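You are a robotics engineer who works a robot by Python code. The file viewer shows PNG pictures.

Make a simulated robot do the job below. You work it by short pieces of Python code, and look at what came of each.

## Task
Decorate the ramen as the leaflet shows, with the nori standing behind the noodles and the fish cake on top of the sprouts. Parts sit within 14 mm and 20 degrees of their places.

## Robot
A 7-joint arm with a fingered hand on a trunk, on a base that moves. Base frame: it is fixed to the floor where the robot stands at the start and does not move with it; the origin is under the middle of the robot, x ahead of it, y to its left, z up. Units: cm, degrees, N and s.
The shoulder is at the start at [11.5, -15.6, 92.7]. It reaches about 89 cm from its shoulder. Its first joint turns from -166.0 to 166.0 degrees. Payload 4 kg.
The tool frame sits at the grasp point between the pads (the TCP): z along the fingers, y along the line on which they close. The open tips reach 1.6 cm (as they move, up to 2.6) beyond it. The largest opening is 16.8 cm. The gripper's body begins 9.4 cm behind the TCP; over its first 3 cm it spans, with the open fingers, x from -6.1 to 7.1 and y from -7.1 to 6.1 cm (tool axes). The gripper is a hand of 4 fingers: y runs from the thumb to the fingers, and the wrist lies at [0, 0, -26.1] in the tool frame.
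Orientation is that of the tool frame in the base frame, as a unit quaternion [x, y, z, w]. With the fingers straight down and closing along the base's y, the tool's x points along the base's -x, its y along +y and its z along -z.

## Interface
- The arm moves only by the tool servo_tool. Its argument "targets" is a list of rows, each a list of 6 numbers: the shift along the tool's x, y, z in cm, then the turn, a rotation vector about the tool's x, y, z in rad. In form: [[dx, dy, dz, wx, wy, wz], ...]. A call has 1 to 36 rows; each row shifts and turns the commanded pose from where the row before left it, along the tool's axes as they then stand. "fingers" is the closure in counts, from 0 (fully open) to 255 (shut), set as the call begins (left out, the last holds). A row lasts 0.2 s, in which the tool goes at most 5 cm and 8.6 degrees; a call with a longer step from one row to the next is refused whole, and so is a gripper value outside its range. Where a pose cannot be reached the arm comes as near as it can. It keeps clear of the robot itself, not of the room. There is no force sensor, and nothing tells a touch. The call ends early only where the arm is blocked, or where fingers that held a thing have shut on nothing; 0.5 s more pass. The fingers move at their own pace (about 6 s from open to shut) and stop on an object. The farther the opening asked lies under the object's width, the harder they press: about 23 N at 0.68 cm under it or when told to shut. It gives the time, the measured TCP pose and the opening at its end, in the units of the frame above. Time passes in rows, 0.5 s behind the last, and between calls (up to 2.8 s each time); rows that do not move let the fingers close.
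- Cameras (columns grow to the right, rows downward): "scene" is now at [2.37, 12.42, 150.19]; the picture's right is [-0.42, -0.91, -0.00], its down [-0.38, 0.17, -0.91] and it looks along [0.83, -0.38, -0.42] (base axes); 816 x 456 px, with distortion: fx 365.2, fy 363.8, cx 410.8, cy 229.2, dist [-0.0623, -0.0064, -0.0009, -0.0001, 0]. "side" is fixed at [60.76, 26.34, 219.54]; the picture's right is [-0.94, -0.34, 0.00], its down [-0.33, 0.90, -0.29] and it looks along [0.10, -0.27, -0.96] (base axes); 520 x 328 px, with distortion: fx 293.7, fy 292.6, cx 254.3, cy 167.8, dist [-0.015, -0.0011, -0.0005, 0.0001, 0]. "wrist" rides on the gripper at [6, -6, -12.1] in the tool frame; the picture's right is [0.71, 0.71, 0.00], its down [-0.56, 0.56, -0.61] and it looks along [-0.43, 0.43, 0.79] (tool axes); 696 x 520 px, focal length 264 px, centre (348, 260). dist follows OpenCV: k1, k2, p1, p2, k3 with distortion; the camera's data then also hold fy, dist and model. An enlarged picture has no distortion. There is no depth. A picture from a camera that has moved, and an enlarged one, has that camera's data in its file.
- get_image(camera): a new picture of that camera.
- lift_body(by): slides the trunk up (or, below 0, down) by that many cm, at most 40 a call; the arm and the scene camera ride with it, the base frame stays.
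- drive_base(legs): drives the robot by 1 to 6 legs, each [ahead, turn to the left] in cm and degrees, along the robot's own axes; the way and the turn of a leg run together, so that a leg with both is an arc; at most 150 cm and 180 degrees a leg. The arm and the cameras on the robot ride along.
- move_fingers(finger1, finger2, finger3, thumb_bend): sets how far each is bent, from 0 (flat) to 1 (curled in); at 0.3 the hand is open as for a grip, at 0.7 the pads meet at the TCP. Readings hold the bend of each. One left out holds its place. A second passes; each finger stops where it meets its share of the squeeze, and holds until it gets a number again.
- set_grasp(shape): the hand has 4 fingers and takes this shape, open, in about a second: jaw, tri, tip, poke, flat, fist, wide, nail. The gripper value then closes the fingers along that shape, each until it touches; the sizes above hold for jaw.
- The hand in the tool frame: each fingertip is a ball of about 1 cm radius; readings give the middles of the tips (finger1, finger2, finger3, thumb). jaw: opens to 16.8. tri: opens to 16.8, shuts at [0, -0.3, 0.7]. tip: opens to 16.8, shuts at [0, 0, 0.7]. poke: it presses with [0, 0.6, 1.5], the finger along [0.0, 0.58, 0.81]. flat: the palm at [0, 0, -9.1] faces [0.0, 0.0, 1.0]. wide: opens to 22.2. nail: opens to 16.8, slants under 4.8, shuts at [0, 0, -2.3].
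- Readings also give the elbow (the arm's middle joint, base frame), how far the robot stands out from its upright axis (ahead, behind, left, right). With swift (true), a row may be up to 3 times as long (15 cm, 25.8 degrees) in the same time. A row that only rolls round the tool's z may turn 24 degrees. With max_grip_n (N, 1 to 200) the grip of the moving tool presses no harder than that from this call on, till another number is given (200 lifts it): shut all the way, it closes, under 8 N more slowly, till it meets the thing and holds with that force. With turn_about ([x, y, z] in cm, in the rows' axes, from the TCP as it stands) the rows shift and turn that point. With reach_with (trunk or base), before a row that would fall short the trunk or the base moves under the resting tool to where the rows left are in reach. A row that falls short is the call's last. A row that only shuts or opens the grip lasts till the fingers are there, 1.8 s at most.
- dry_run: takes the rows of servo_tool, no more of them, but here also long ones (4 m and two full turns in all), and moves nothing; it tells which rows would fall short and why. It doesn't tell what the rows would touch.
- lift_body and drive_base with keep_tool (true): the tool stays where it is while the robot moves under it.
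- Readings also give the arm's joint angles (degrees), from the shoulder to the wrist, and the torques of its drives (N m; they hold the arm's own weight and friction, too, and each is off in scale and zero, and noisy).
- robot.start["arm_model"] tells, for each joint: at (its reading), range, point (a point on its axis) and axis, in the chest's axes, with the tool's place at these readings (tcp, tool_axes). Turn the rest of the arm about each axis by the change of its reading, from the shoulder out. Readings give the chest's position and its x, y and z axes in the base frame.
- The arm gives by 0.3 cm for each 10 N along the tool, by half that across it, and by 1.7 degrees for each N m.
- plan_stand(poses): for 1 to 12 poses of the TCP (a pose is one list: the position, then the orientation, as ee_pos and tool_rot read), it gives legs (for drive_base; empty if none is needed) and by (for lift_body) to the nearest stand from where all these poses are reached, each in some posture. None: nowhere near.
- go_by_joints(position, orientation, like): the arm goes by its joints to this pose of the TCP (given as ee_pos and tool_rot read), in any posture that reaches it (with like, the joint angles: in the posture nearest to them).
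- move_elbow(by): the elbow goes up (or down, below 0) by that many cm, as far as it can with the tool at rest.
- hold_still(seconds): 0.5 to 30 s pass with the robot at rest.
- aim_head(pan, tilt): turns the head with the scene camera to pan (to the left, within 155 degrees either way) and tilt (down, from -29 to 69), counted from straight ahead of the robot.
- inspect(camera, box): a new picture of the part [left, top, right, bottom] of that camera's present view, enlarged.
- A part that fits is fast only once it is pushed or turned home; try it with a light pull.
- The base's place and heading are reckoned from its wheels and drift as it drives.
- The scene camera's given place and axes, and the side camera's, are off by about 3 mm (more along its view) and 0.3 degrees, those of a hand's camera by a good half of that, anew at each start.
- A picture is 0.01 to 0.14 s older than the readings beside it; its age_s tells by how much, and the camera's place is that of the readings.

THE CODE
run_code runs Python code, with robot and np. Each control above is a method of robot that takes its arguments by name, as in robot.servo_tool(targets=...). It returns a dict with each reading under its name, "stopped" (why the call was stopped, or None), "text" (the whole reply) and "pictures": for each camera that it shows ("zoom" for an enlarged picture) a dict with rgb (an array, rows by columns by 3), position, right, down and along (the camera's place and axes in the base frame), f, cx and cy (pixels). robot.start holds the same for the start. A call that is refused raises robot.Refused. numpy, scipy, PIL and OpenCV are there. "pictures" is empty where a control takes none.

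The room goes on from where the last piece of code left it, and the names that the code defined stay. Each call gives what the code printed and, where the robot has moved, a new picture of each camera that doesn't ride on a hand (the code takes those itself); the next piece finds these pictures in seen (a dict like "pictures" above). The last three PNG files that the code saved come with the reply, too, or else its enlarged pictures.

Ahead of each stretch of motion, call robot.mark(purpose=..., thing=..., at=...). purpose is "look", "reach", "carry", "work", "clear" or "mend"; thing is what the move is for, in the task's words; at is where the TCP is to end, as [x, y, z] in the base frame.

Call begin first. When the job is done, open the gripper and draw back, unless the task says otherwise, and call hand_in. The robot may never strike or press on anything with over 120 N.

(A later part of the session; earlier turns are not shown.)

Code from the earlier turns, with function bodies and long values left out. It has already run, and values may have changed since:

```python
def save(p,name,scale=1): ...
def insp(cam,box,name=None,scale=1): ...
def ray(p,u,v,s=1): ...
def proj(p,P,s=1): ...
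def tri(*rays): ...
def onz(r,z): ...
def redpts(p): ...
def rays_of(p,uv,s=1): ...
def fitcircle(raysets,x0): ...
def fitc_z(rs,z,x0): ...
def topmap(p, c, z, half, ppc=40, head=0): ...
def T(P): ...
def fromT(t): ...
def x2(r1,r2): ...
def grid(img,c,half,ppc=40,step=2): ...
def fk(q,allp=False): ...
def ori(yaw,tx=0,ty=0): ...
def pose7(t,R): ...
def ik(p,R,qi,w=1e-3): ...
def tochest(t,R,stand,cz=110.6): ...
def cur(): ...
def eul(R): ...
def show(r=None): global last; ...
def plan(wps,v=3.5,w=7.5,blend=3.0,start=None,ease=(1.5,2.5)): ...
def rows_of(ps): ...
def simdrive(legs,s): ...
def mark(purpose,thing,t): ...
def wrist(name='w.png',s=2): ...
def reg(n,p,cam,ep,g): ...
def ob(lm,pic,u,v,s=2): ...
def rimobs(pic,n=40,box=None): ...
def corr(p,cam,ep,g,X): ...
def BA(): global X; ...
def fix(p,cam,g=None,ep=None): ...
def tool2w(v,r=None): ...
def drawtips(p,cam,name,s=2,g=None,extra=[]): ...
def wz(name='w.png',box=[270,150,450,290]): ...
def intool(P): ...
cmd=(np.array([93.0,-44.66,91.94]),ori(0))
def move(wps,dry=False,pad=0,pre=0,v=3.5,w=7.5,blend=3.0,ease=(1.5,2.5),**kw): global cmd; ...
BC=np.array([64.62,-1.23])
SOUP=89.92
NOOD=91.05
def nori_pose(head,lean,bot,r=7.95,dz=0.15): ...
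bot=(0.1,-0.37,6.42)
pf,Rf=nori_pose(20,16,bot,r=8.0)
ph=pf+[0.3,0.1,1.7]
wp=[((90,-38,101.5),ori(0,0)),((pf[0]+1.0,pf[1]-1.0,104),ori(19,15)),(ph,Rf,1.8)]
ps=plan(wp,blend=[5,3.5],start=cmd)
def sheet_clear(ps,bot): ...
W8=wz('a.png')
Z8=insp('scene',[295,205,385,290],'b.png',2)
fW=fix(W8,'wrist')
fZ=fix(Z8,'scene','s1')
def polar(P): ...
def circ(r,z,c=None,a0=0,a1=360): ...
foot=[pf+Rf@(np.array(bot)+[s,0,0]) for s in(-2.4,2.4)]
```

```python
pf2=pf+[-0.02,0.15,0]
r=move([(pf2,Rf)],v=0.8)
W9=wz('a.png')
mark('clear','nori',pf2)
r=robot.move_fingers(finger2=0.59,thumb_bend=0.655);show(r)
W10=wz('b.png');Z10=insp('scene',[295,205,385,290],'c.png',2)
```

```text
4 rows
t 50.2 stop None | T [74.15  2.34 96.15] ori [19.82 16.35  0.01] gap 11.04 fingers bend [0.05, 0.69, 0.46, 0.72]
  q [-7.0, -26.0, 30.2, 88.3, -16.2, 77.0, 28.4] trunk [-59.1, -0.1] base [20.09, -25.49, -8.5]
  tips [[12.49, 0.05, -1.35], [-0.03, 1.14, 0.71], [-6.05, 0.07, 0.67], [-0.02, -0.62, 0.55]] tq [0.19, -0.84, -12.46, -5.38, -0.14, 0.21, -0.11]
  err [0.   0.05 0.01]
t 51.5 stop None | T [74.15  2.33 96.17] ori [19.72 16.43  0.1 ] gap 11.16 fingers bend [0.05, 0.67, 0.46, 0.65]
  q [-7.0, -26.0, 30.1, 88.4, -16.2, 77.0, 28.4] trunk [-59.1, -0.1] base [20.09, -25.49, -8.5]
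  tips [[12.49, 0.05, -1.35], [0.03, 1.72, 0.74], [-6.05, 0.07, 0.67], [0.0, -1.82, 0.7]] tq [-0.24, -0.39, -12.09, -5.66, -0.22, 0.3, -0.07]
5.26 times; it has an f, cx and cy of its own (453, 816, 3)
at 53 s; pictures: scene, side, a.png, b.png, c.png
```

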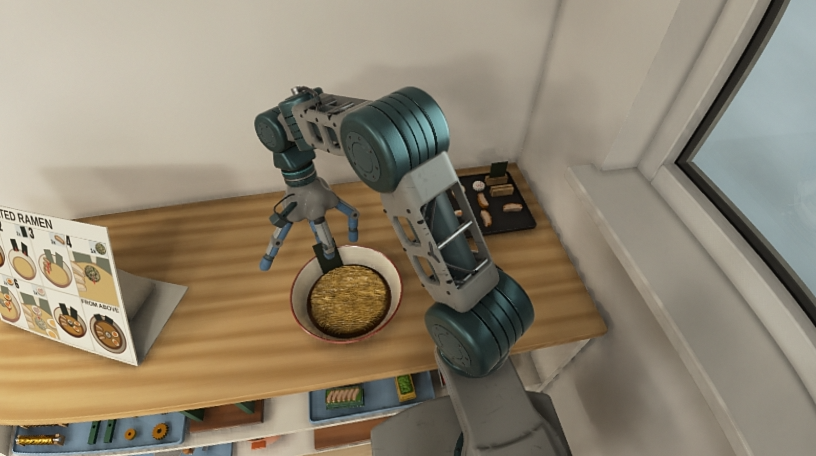

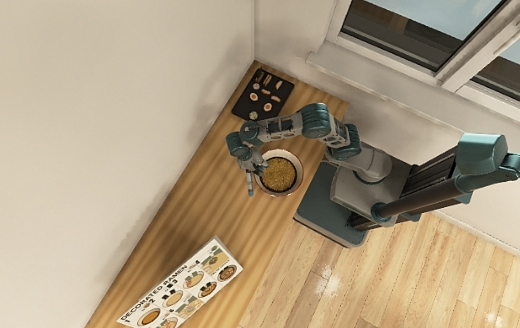

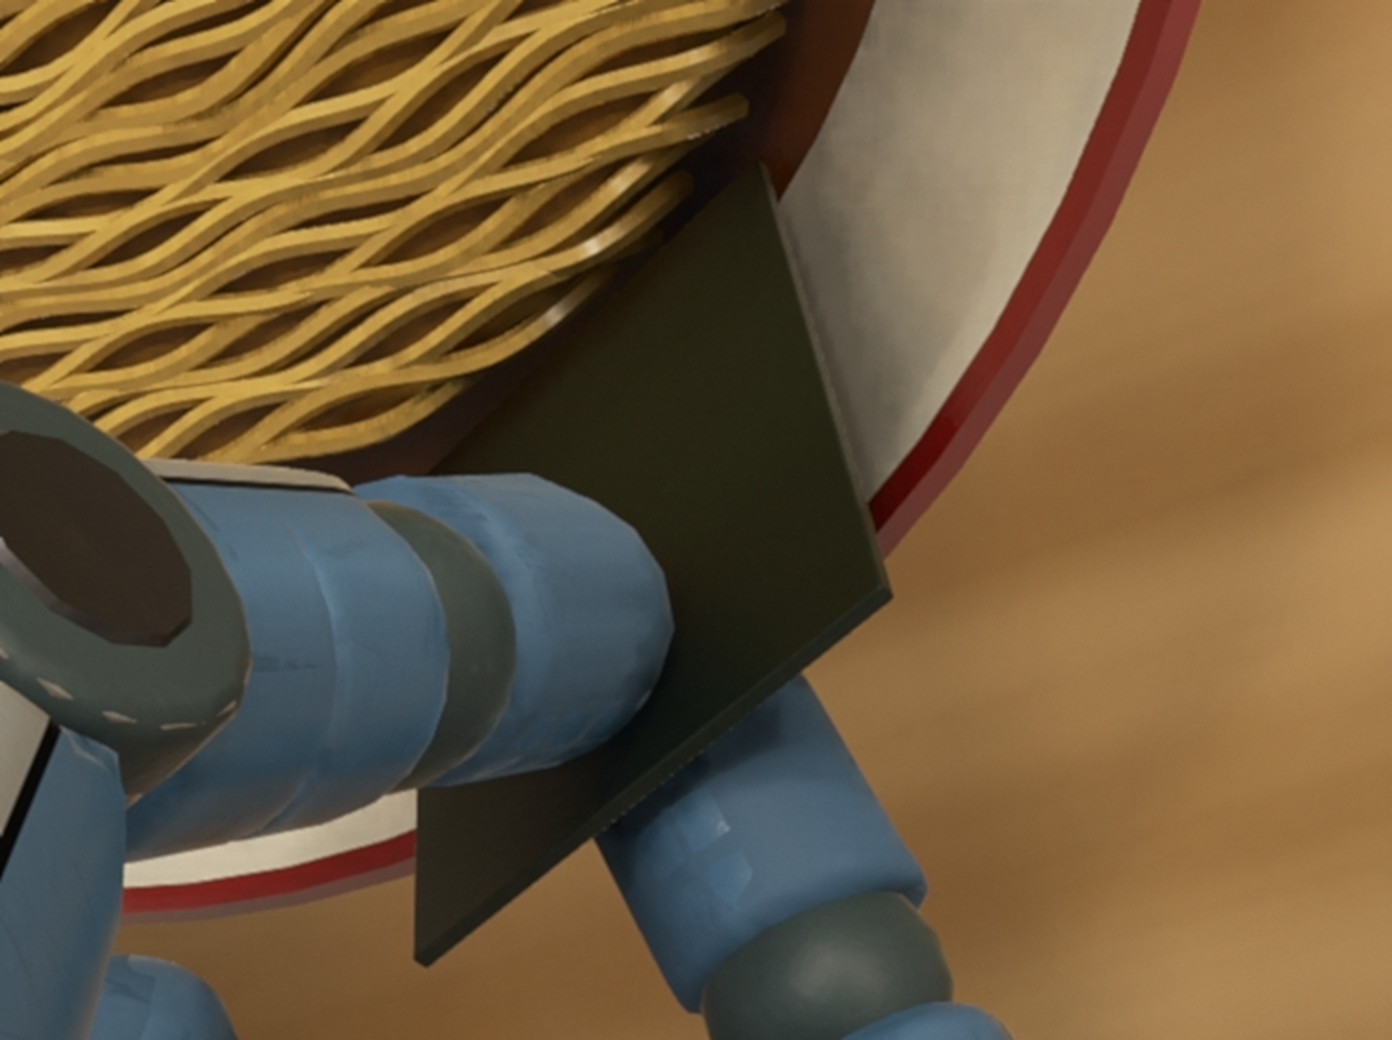

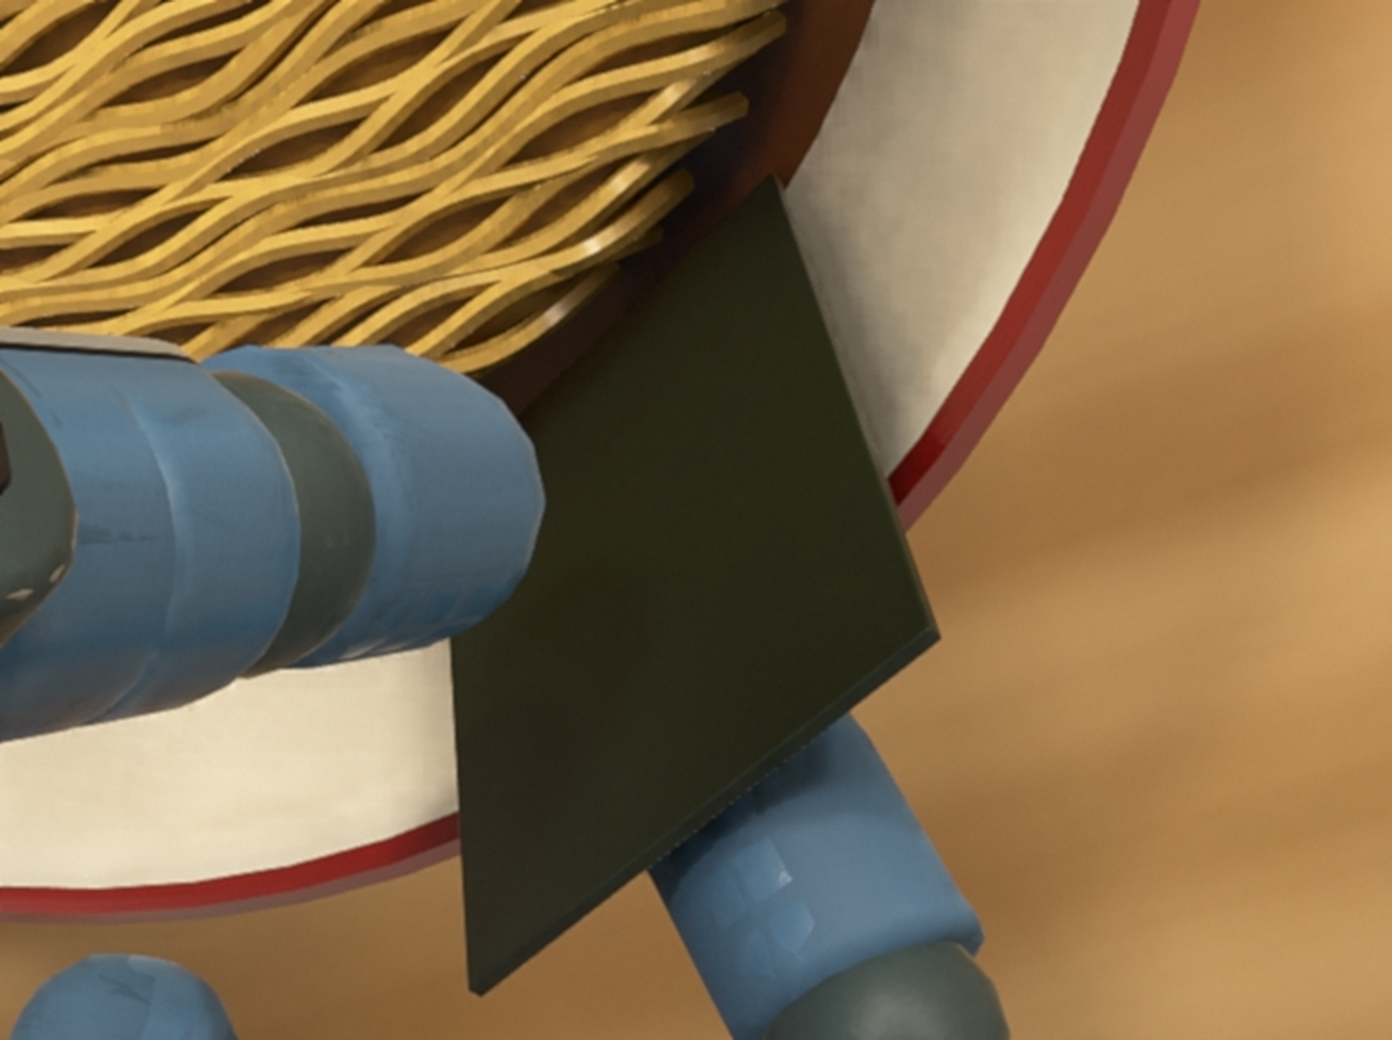

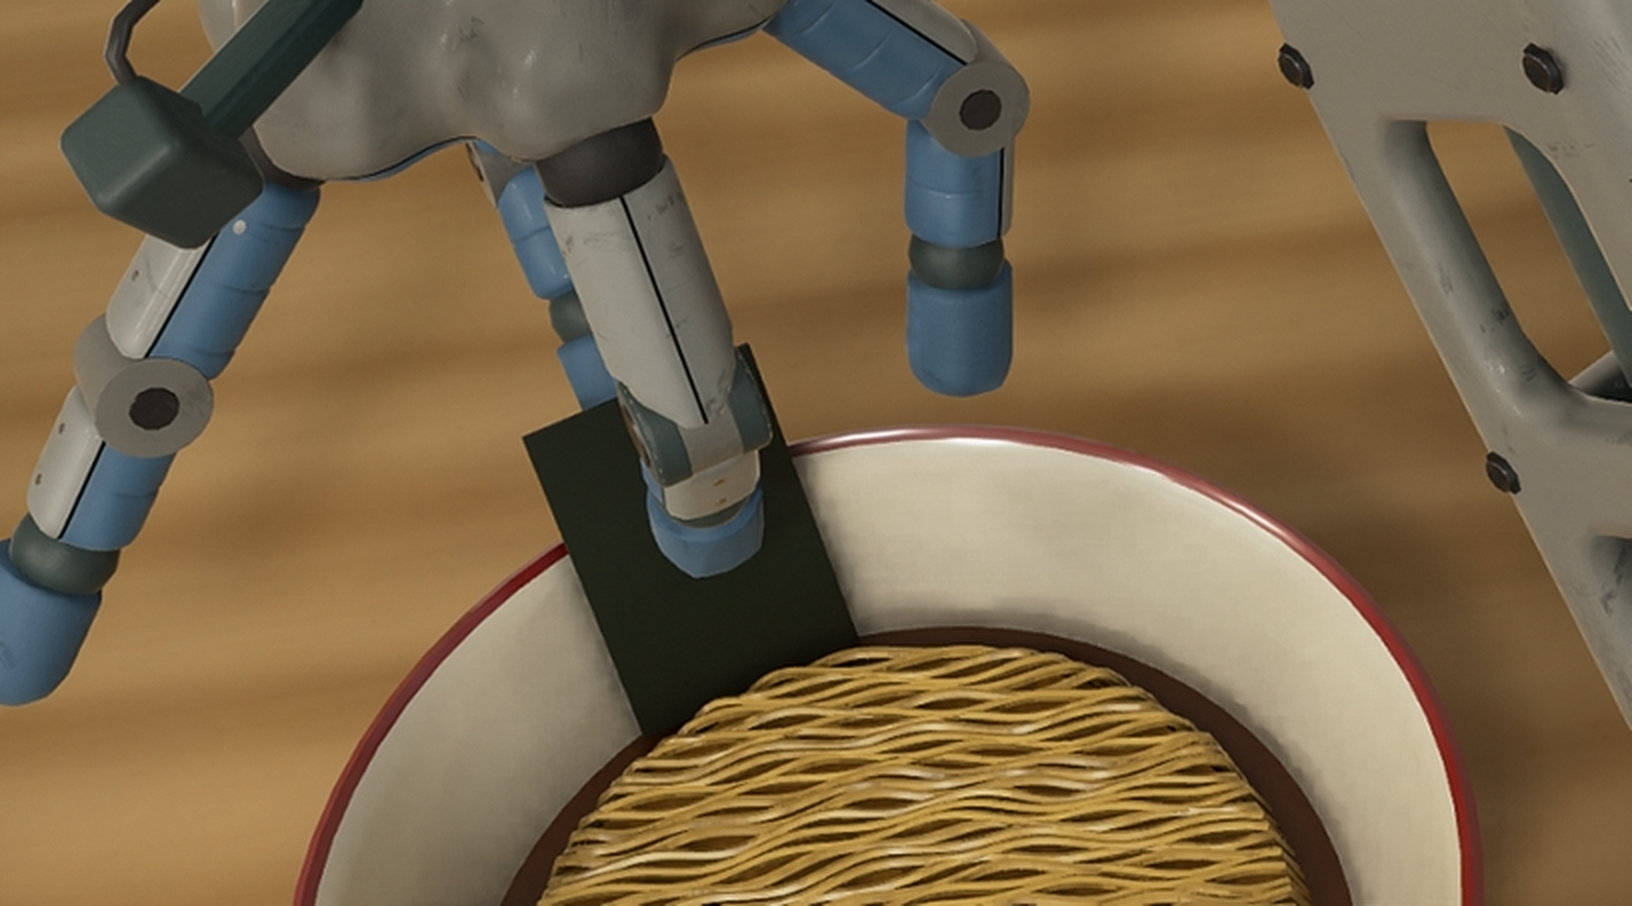

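```python
W10=wz('b.png',[270,150,470,320]);Z10=insp('scene',[295,205,385,290],'c.png',2);S10=insp('side',[235,140,295,200],'a.png',2)
```

```text
5.26 times; it has an f, cx and cy of its own (453, 816, 3)
5.44 times; it has an f, cx and cy of its own (327, 520, 3)
at 53 s; pictures: b.png, c.png, a.png
```

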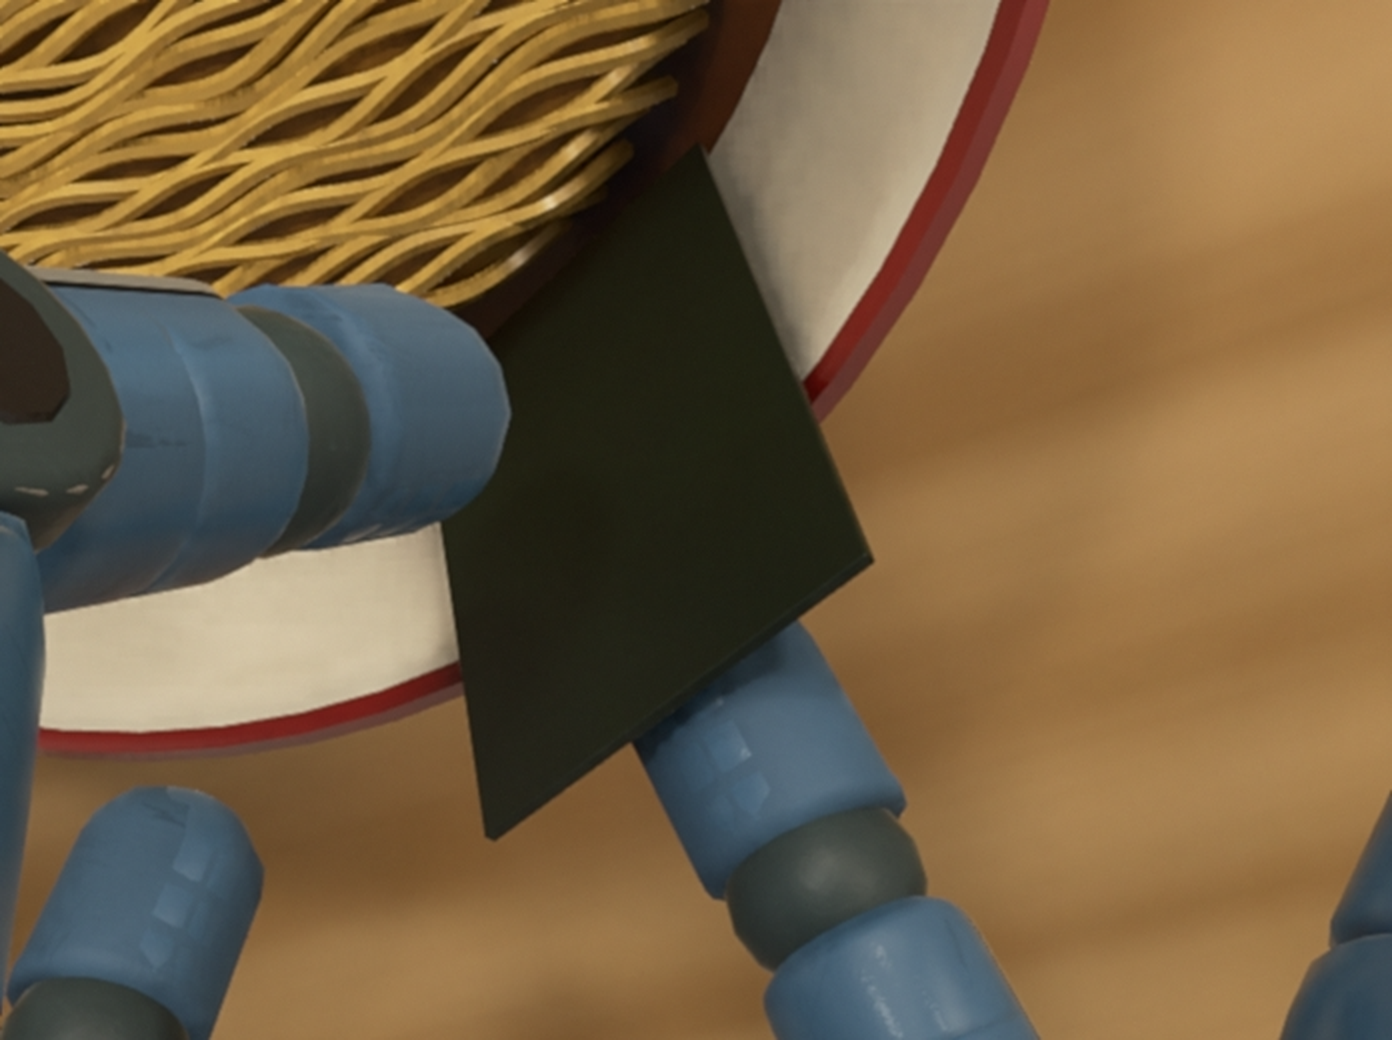

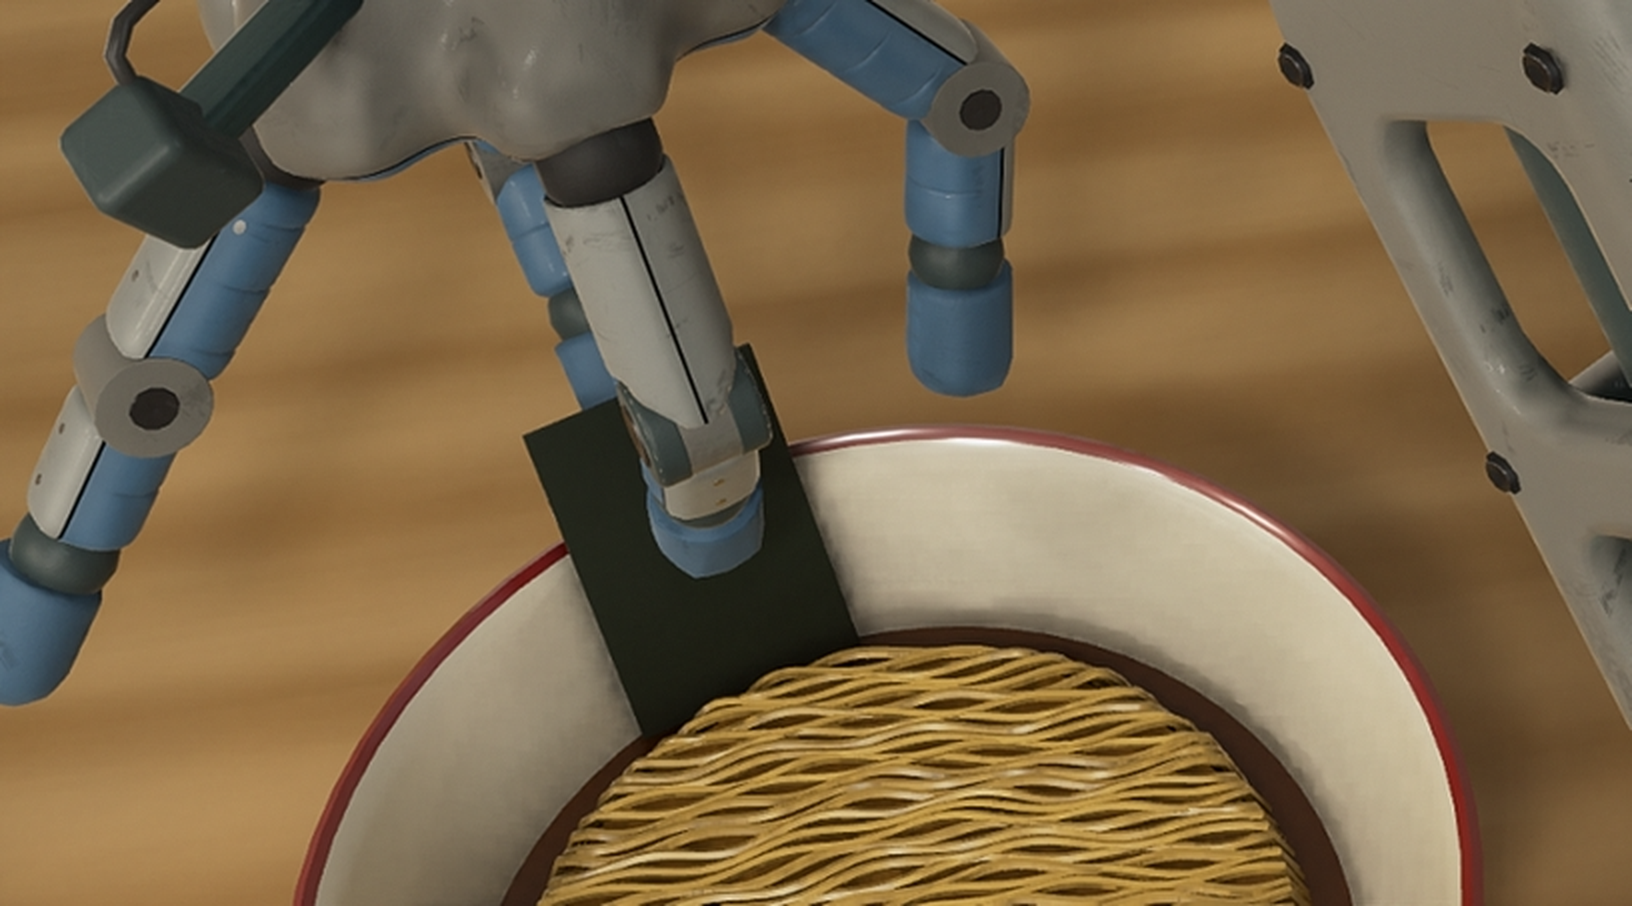

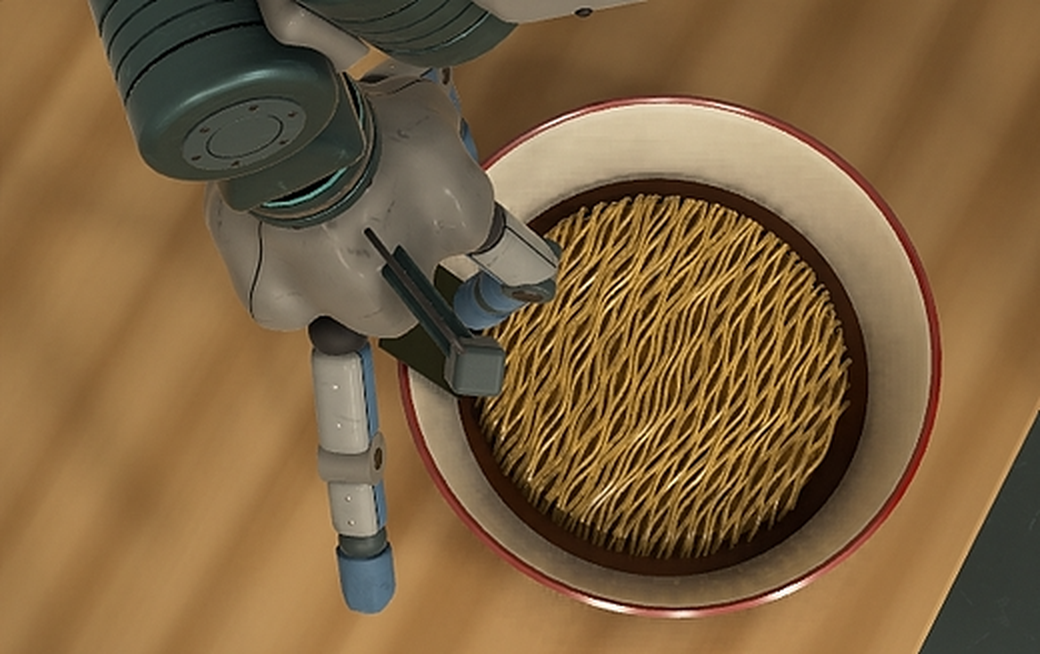

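```python
fZ=fix(Z10,'scene','s1');fW=fix(W10,'wrist')
for nm,a,b in [('TL',(869,558),(524,437)),('TR',(490,836),(748,345))]:
    P,e=tri(ray(fW,*a,2),ray(fZ,*b,2));print(nm,intool(P),polar(P),e)
def on_tool_plane(r,axis,val):
    o=intool(r[0]);d=intool(r[0]+r[1])-o;return o+d*(val-o[axis])/d[axis]
print('f3 PIP',on_tool_plane(ray(fZ,980,110,2),1,-1.3),'f1 PIP',on_tool_plane(ray(fZ,155,408,2),1,-1.3))
print('thumb PIP',on_tool_plane(ray(fix(S10,'side'),528,293,2),0,1.3))
a=np.radians(20);out=np.array([np.cos(a),np.sin(a),0])
Rn=ori(0,-4.5,1.5)
wp=[(pf2+2.2*out+[0,0,4.5],Rf,1.6),((93,-38,99.5),ori(0,-4.5,1.5)),((97.1,-44.6,96.2),Rn,2.0),((97.35,-44.7,92.0),Rn,1.5)]
ps=move(wp,dry=True,blend=[2,5,1.5])
```

```text
TL [ 2.32  1.51 -0.35] [11.97 31.53 96.07] [0.07 0.07]
TR [-2.45  1.5  -0.33] [11.93  8.52 96.06] [0.04 0.04]
f3 PIP [-7.71 -1.3  -5.21] f1 PIP [ 8.27 -1.3  -5.9 ]
thumb PIP [ 1.3  -6.   -5.48]
24 rows
every row is in reach
fingertips at the last pose, as now bent (base frame): [[91.4, -46.3, 93.0], [92.0, -59.0, 91.6], [88.8, -64.6, 91.5], [87.7, -58.4, 91.2]]
at 53 s; pictures: scene, side
```

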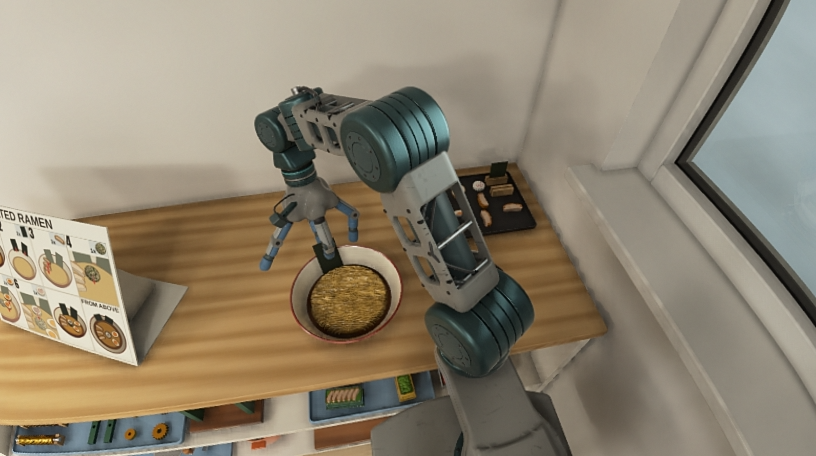

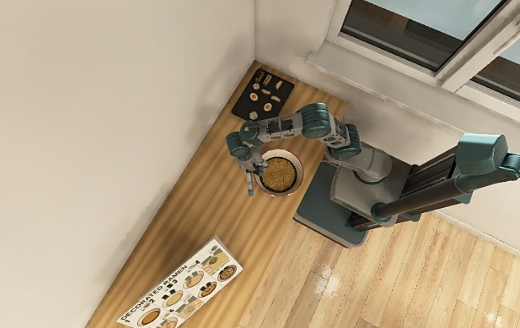

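```python
mark('clear','nori',wp[0][0])
r=move(wp[:1],ease=(1.5,1.0))
mark('reach','nori',(97.35,-44.55,92.0))
wp=[((93,-38,99.5),Rn),((97.1,-44.45,96.2),Rn,2.0),((97.35,-44.55,92.0),Rn,1.5)]
r=move(wp,blend=[5,1.5])
W11=wz('a.png');Z11=insp('scene',[470,130,540,195],'b.png',2);Zb11=insp('scene',[280,225,415,350],'c.png',2)
```

```text
5 rows
t 54.3 stop None | T [ 76.17   3.01 100.6 ] ori [19.89 16.18  0.02] gap 11.21 fingers bend [0.05, 0.59, 0.46, 0.65]
  q [-17.6, -8.8, 30.7, 78.4, -30.7, 86.5, 36.8] trunk [-59.1, -0.1] base [20.09, -25.49, -8.5]
  tips [[12.49, 0.05, -1.35], [0.0, 3.26, 0.7], [-6.05, 0.07, 0.67], [-0.1, -2.01, 0.68]] tq [-0.7, -0.38, -12.43, -6.16, -0.28, 0.33, -0.04]
  err [-0.04 -0.03 -0.04]
21 rows
t 58.9 stop None | T [ 97.26 -44.51  92.19] ori [ 0.04 -4.27  1.72] gap 11.21 fingers bend [0.05, 0.59, 0.46, 0.65]
  q [27.2, -12.3, 57.7, 46.5, 1.6, 71.1, -16.7] trunk [-59.1, -0.1] base [20.09, -25.49, -8.5]
  tips [[12.49, 0.05, -1.35], [0.0, 3.26, 0.7], [-6.05, 0.07, 0.67], [-0.1, -2.01, 0.68]] tq [0.22, -0.82, -16.89, -6.46, -0.06, -0.26, -0.04]
  err [-0.09  0.04  0.19]
6.81 times; it has an f, cx and cy of its own (453, 816, 3)
3.55 times; it has an f, cx and cy of its own (453, 816, 3)
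at 59 s; pictures: scene, side, a.png, b.png, c.png
```

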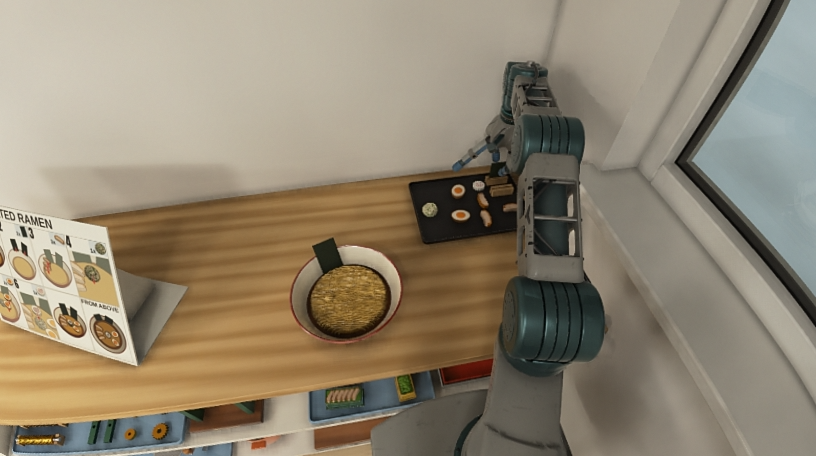

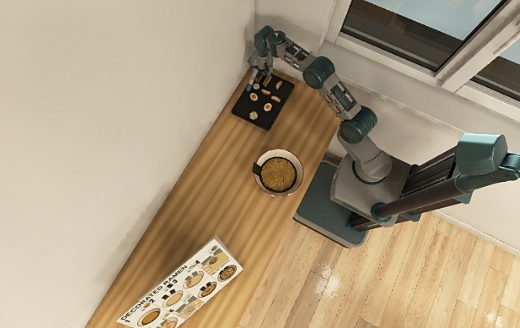

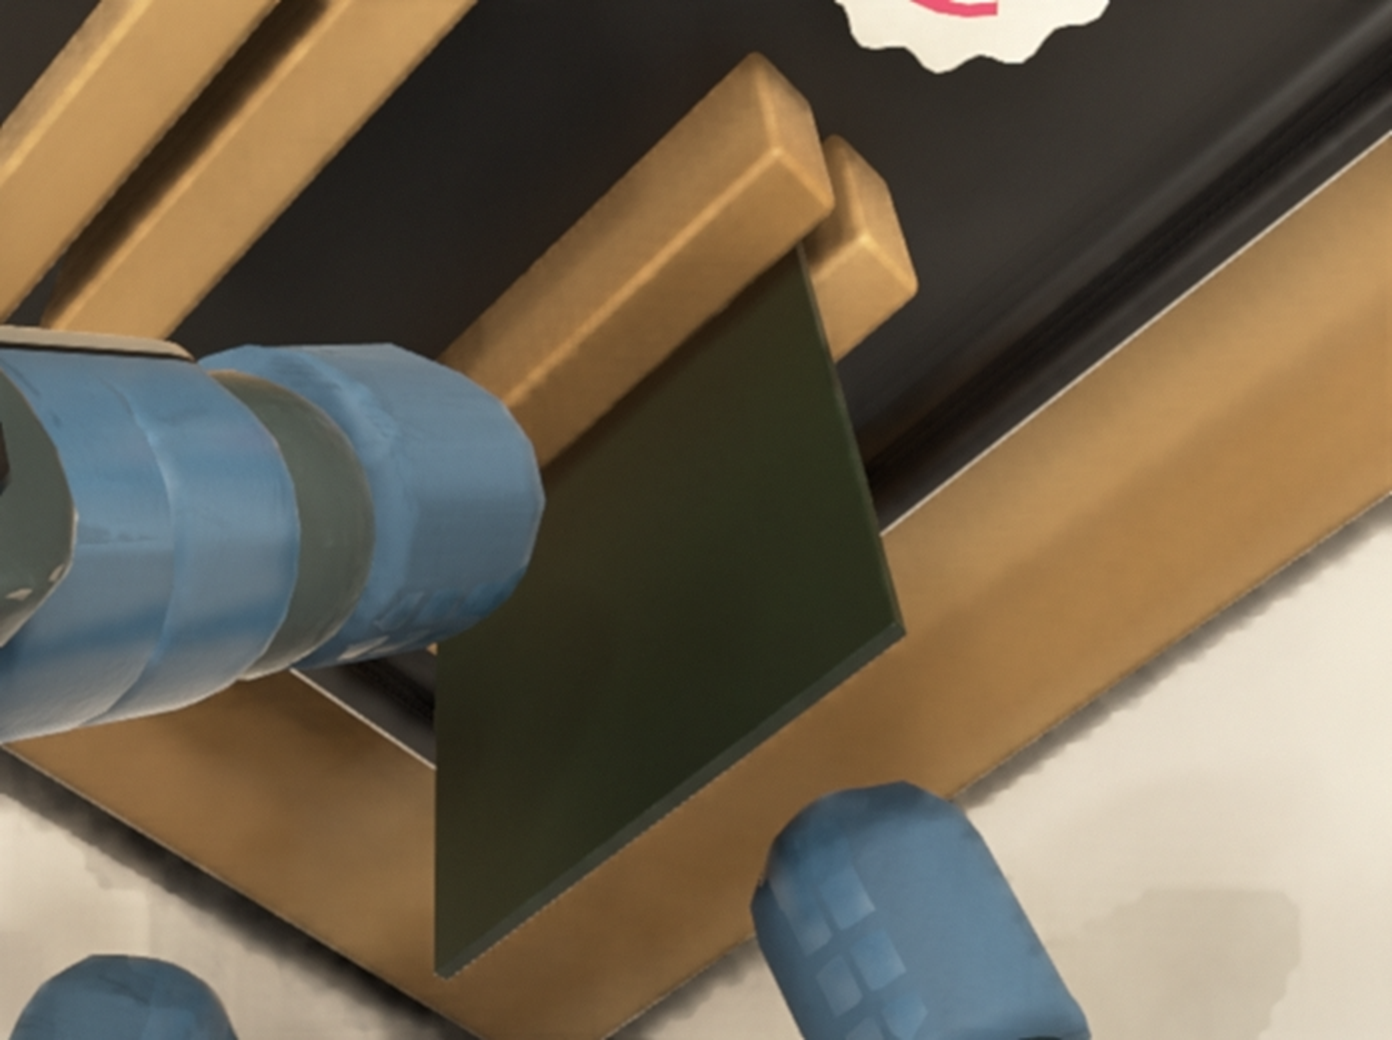

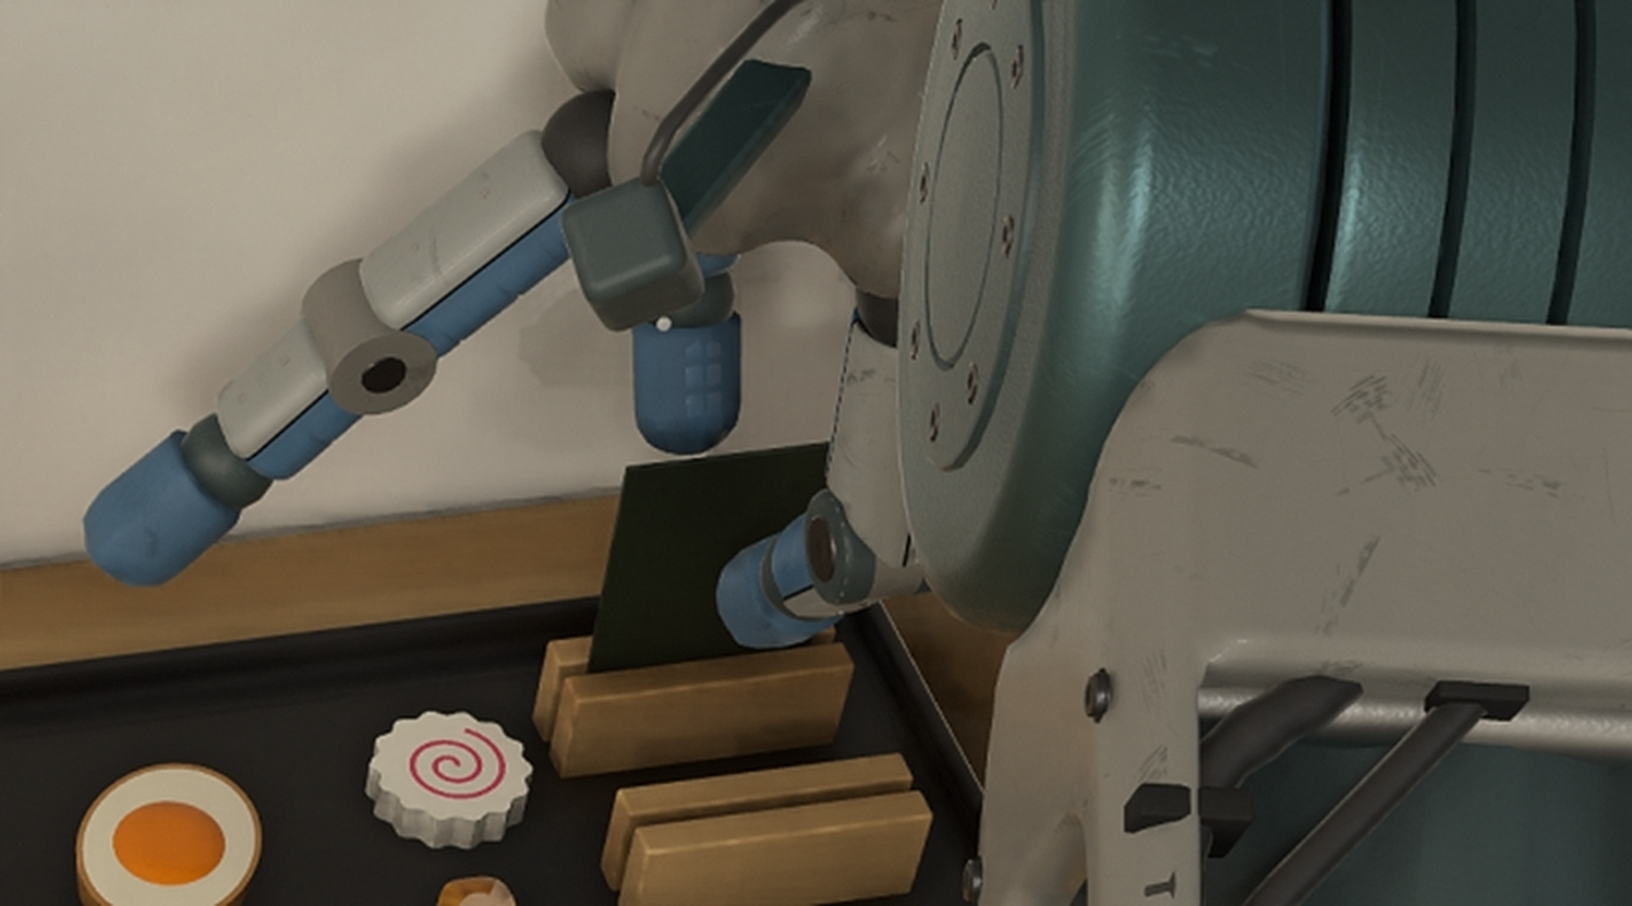

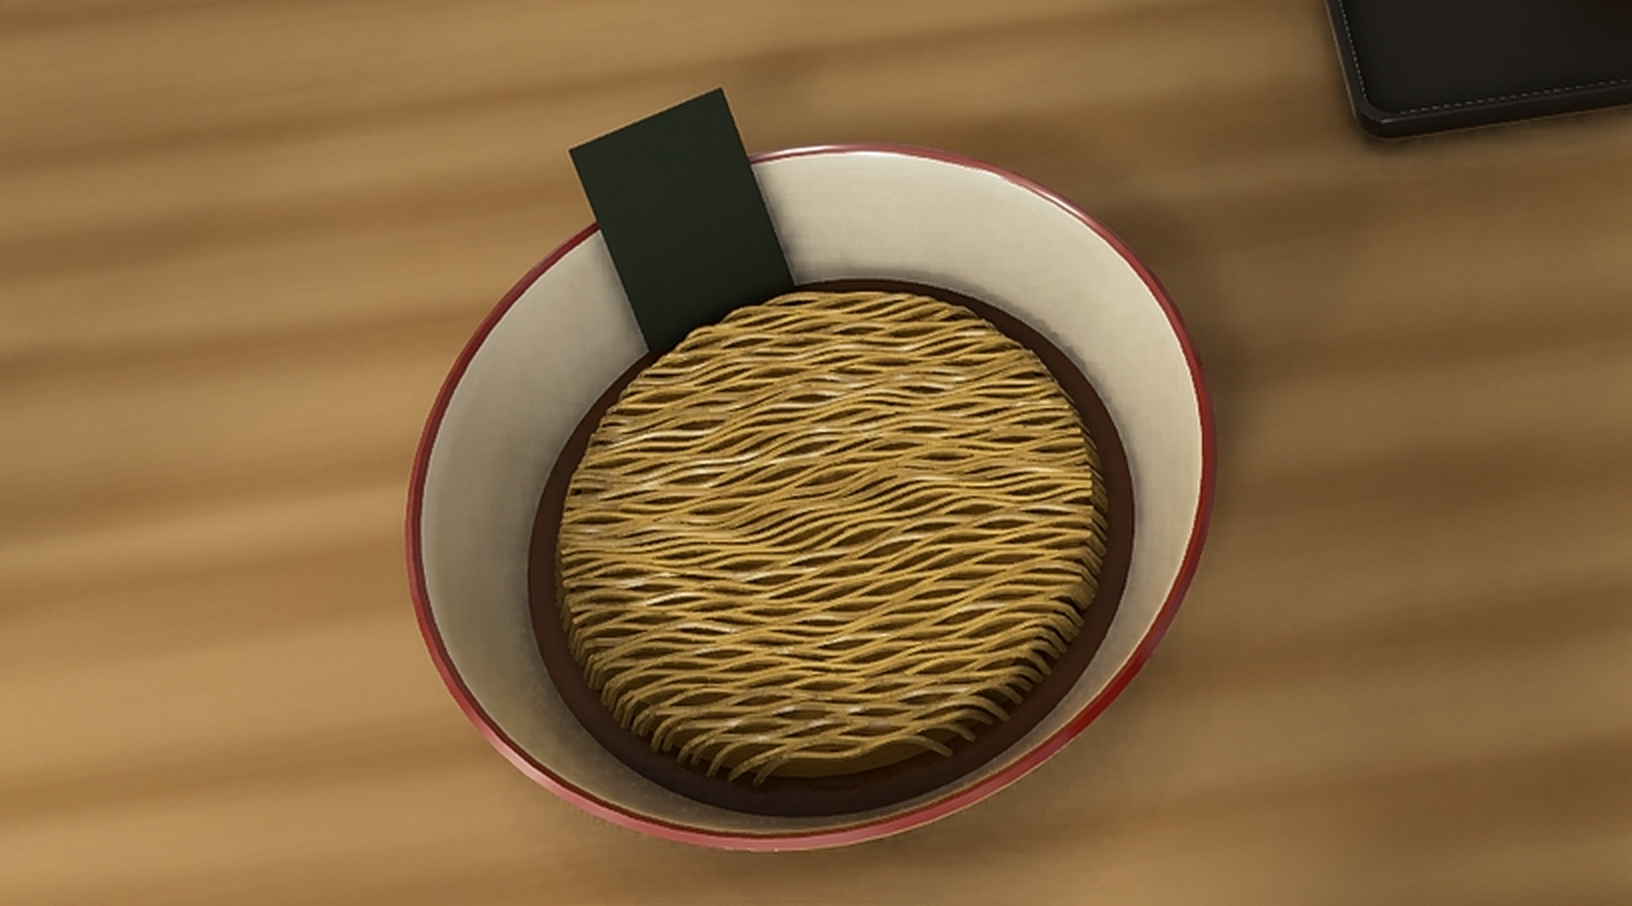

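```python
r=robot.move_fingers(finger2=0.72,thumb_bend=0.72);show(r)
for i in range(5):
    if r['fingertips'][1][1]-r['fingertips'][3][1]<1.85: break
    d=r['fingertips'][1][1]-1.1
    r=robot.hold_still(seconds=float(np.clip(d/0.6,0.5,3)));show(r)
W12=wz('a.png');Z12=insp('scene',[470,130,540,195],'b.png',2)
```

```text
t 60.1 stop None | T [ 97.26 -44.51  92.23] ori [ 0.13 -4.43  1.71] gap 11.08 fingers bend [0.05, 0.61, 0.46, 0.73]
  q [27.2, -12.3, 57.7, 46.6, 1.6, 71.0, -16.7] trunk [-59.1, -0.1] base [20.09, -25.49, -8.5]
  tips [[12.49, 0.05, -1.35], [-0.01, 2.62, 0.81], [-6.05, 0.07, 0.67], [-0.03, -0.69, 0.57]] tq [-0.24, -0.47, -16.74, -6.66, 0.03, -0.19, -0.06]
t 62.6 stop None | T [ 97.26 -44.51  92.23] ori [ 0.13 -4.43  1.71] gap 11.08 fingers bend [0.05, 0.7, 0.46, 0.72]
  q [27.2, -12.3, 57.7, 46.6, 1.6, 71.0, -16.7] trunk [-59.1, -0.1] base [20.09, -25.49, -8.5]
  tips [[12.49, 0.05, -1.35], [0.05, 1.09, 0.58], [-6.05, 0.07, 0.67], [-0.03, -0.69, 0.57]] tq [-0.05, -0.28, -16.65, -6.6, 0.0, -0.17, -0.06]
6.81 times; it has an f, cx and cy of its own (453, 816, 3)
at 63 s; pictures: scene, side, a.png, b.png
```

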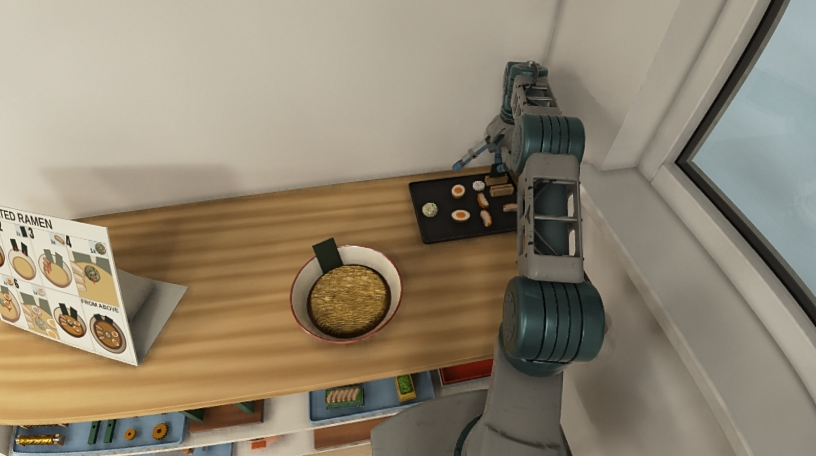

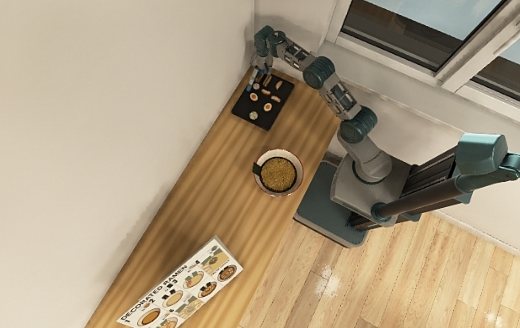

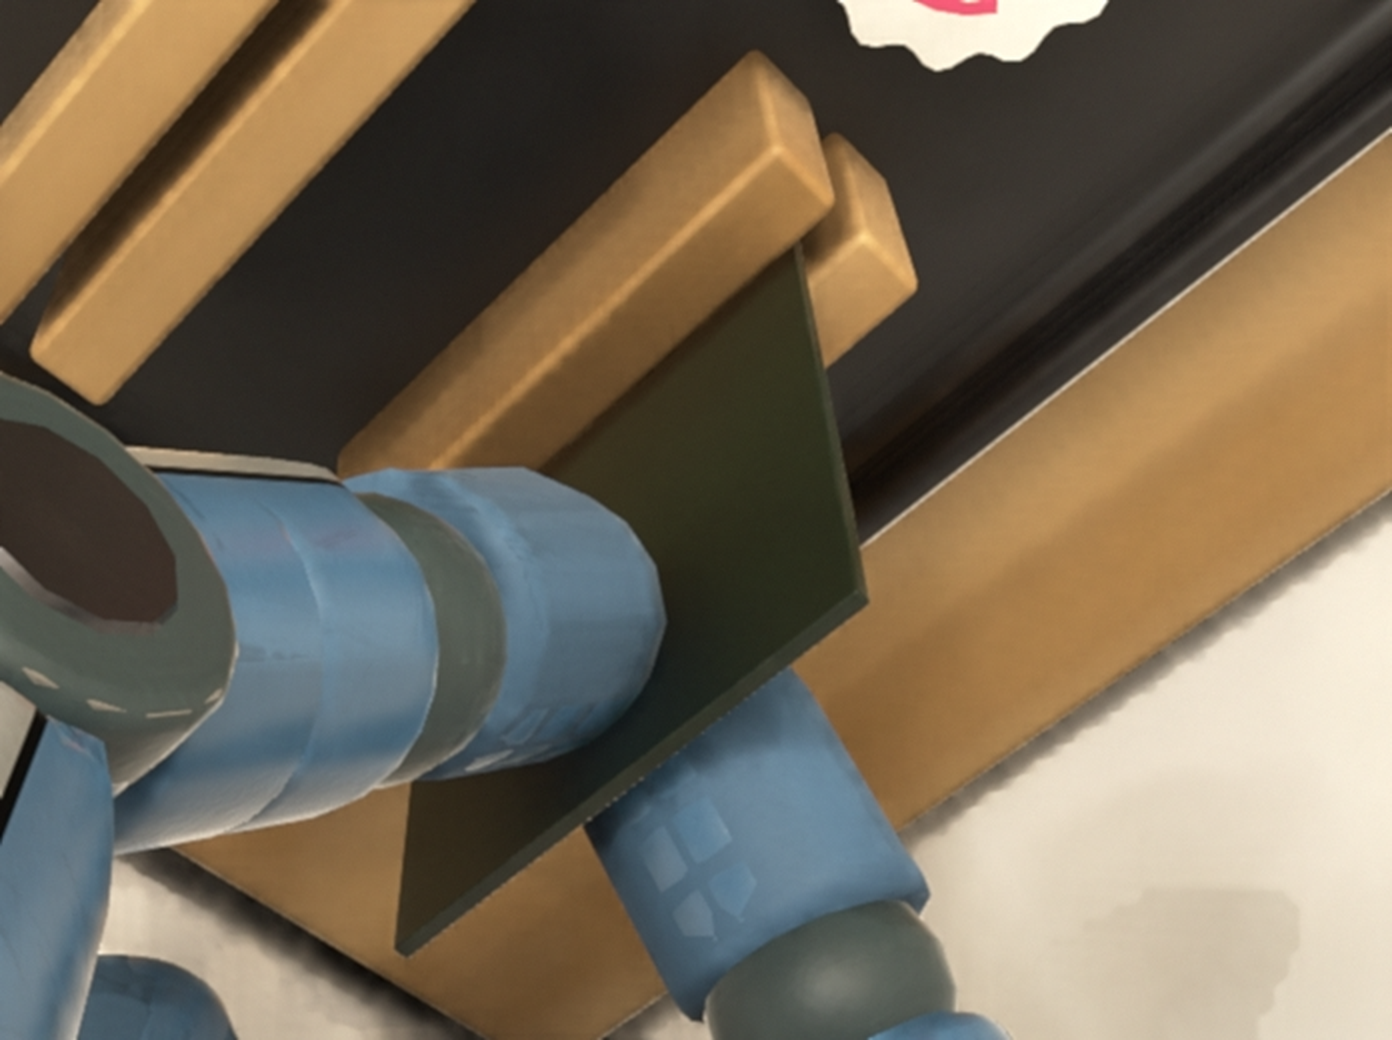

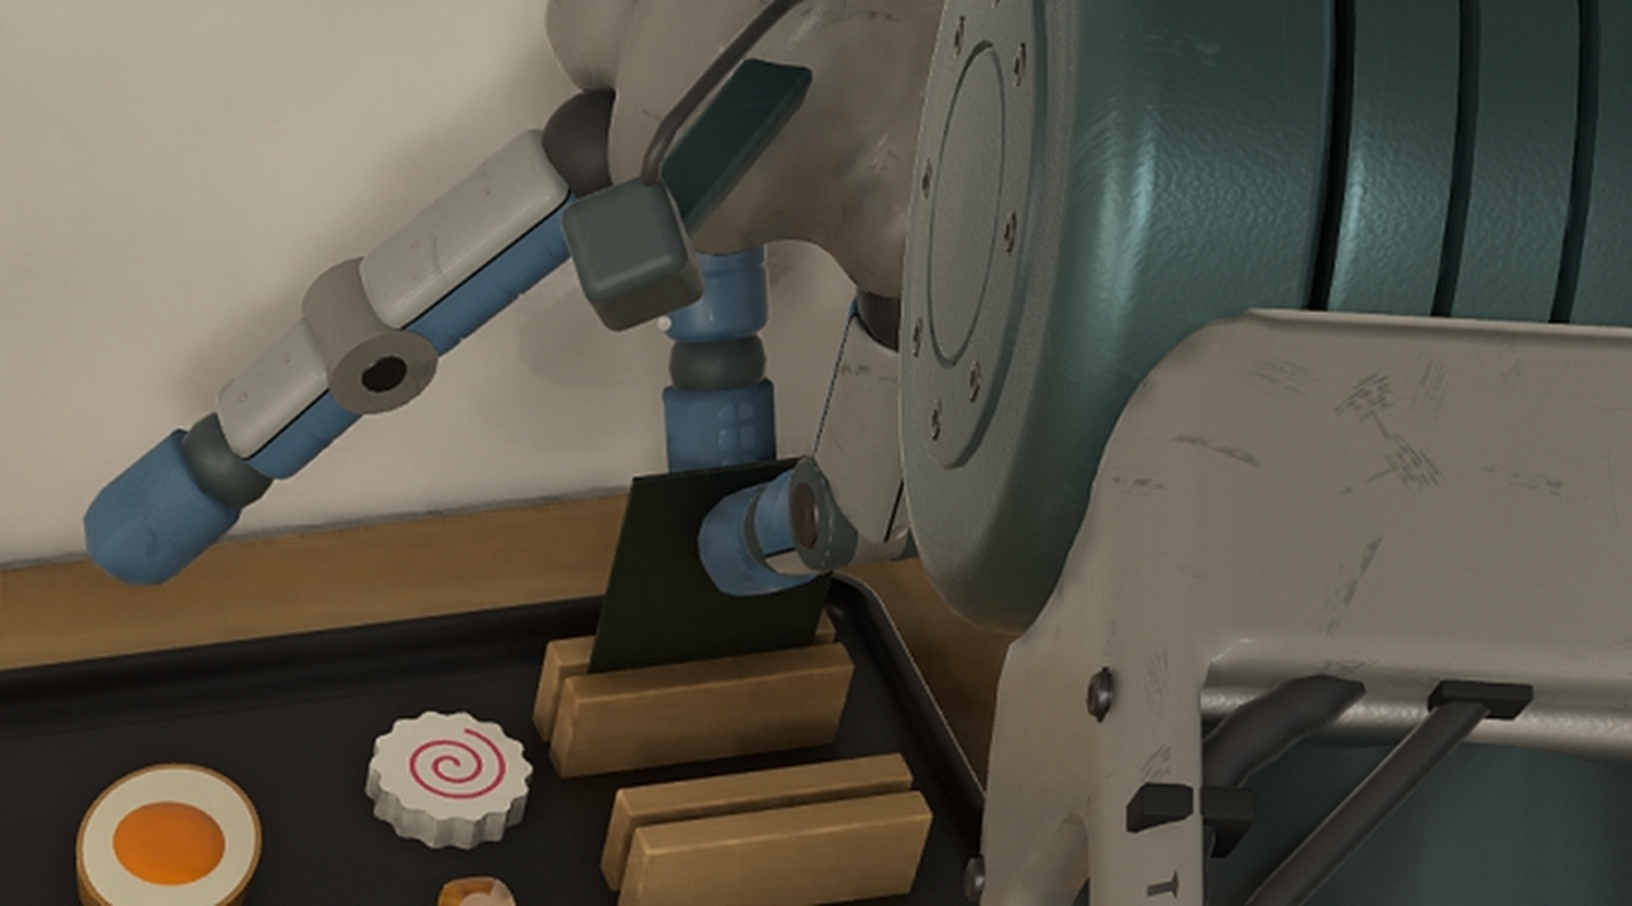

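```python
def nori_pose(head,lean,bot,r=8.0,dz=0.15,ty=0):
    R=ori(head,lean,ty);a=np.radians(head);Pb=np.r_[BC+r*np.array([np.cos(a),np.sin(a)]),SOUP+dz]
    return Pb-R@np.array(bot),R
bot=(0.0,-0.3,6.75)
pf,Rf=nori_pose(-20,16,bot,ty=1.5);ph=pf+[0.3,-0.1,1.7]
wp=[((97.35,-44.55,96.3),Rn,1.2),((91,-37,101.5),ori(-3,-3,1.5)),((pf[0]+1.0,pf[1]-1.0,104),ori(-19,15,1.5)),(ph,Rf,1.8)]
ps=move(wp,dry=True,blend=[1.2,5,3.5]);print(sheet_clear(ps,bot))
```

```text
22 rows
every row is in reach
fingertips at the last pose, as now bent (base frame): [[79.2, -4.8, 99.1], [73.8, -16.1, 97.3], [70.0, -20.8, 97.7], [72.3, -15.2, 97.9]]
[[56.5 85.3 52.7 85.2]
 [56.5 85.9 52.7 85.7]
 [56.5 87.  52.7 86.8]
 [56.5 88.1 52.7 88. ]
 [56.3 89.2 52.5 89.1]
 [54.  90.9 50.2 90.8]
 [51.  92.5 47.3 92.3]
 [47.9 93.8 44.2 93.7]
 [44.5 94.7 40.9 94.6]
 [41.1 95.2 37.5 95.1]
 [37.6 95.4 34.2 95.3]
 [34.  95.7 30.8 95.6]
 [30.5 95.9 27.5 95.8]
 [27.  96.2 24.2 96.1]
 [23.5 96.5 20.9 96.4]
 [20.1 96.7 17.7 96.7]
 [16.6 97.  14.7 96.9]
 [13.2 97.3 11.8 97.2]
 [10.3 96.6  9.7 96.5]
 [ 9.4 95.2  9.1 95. ]
 [ 9.  93.5  8.9 93.4]
 [ 8.8 92.4  8.7 92.2]
 [ 8.7 91.8  8.6 91.7]]
at 63 s; pictures: scene, side
```

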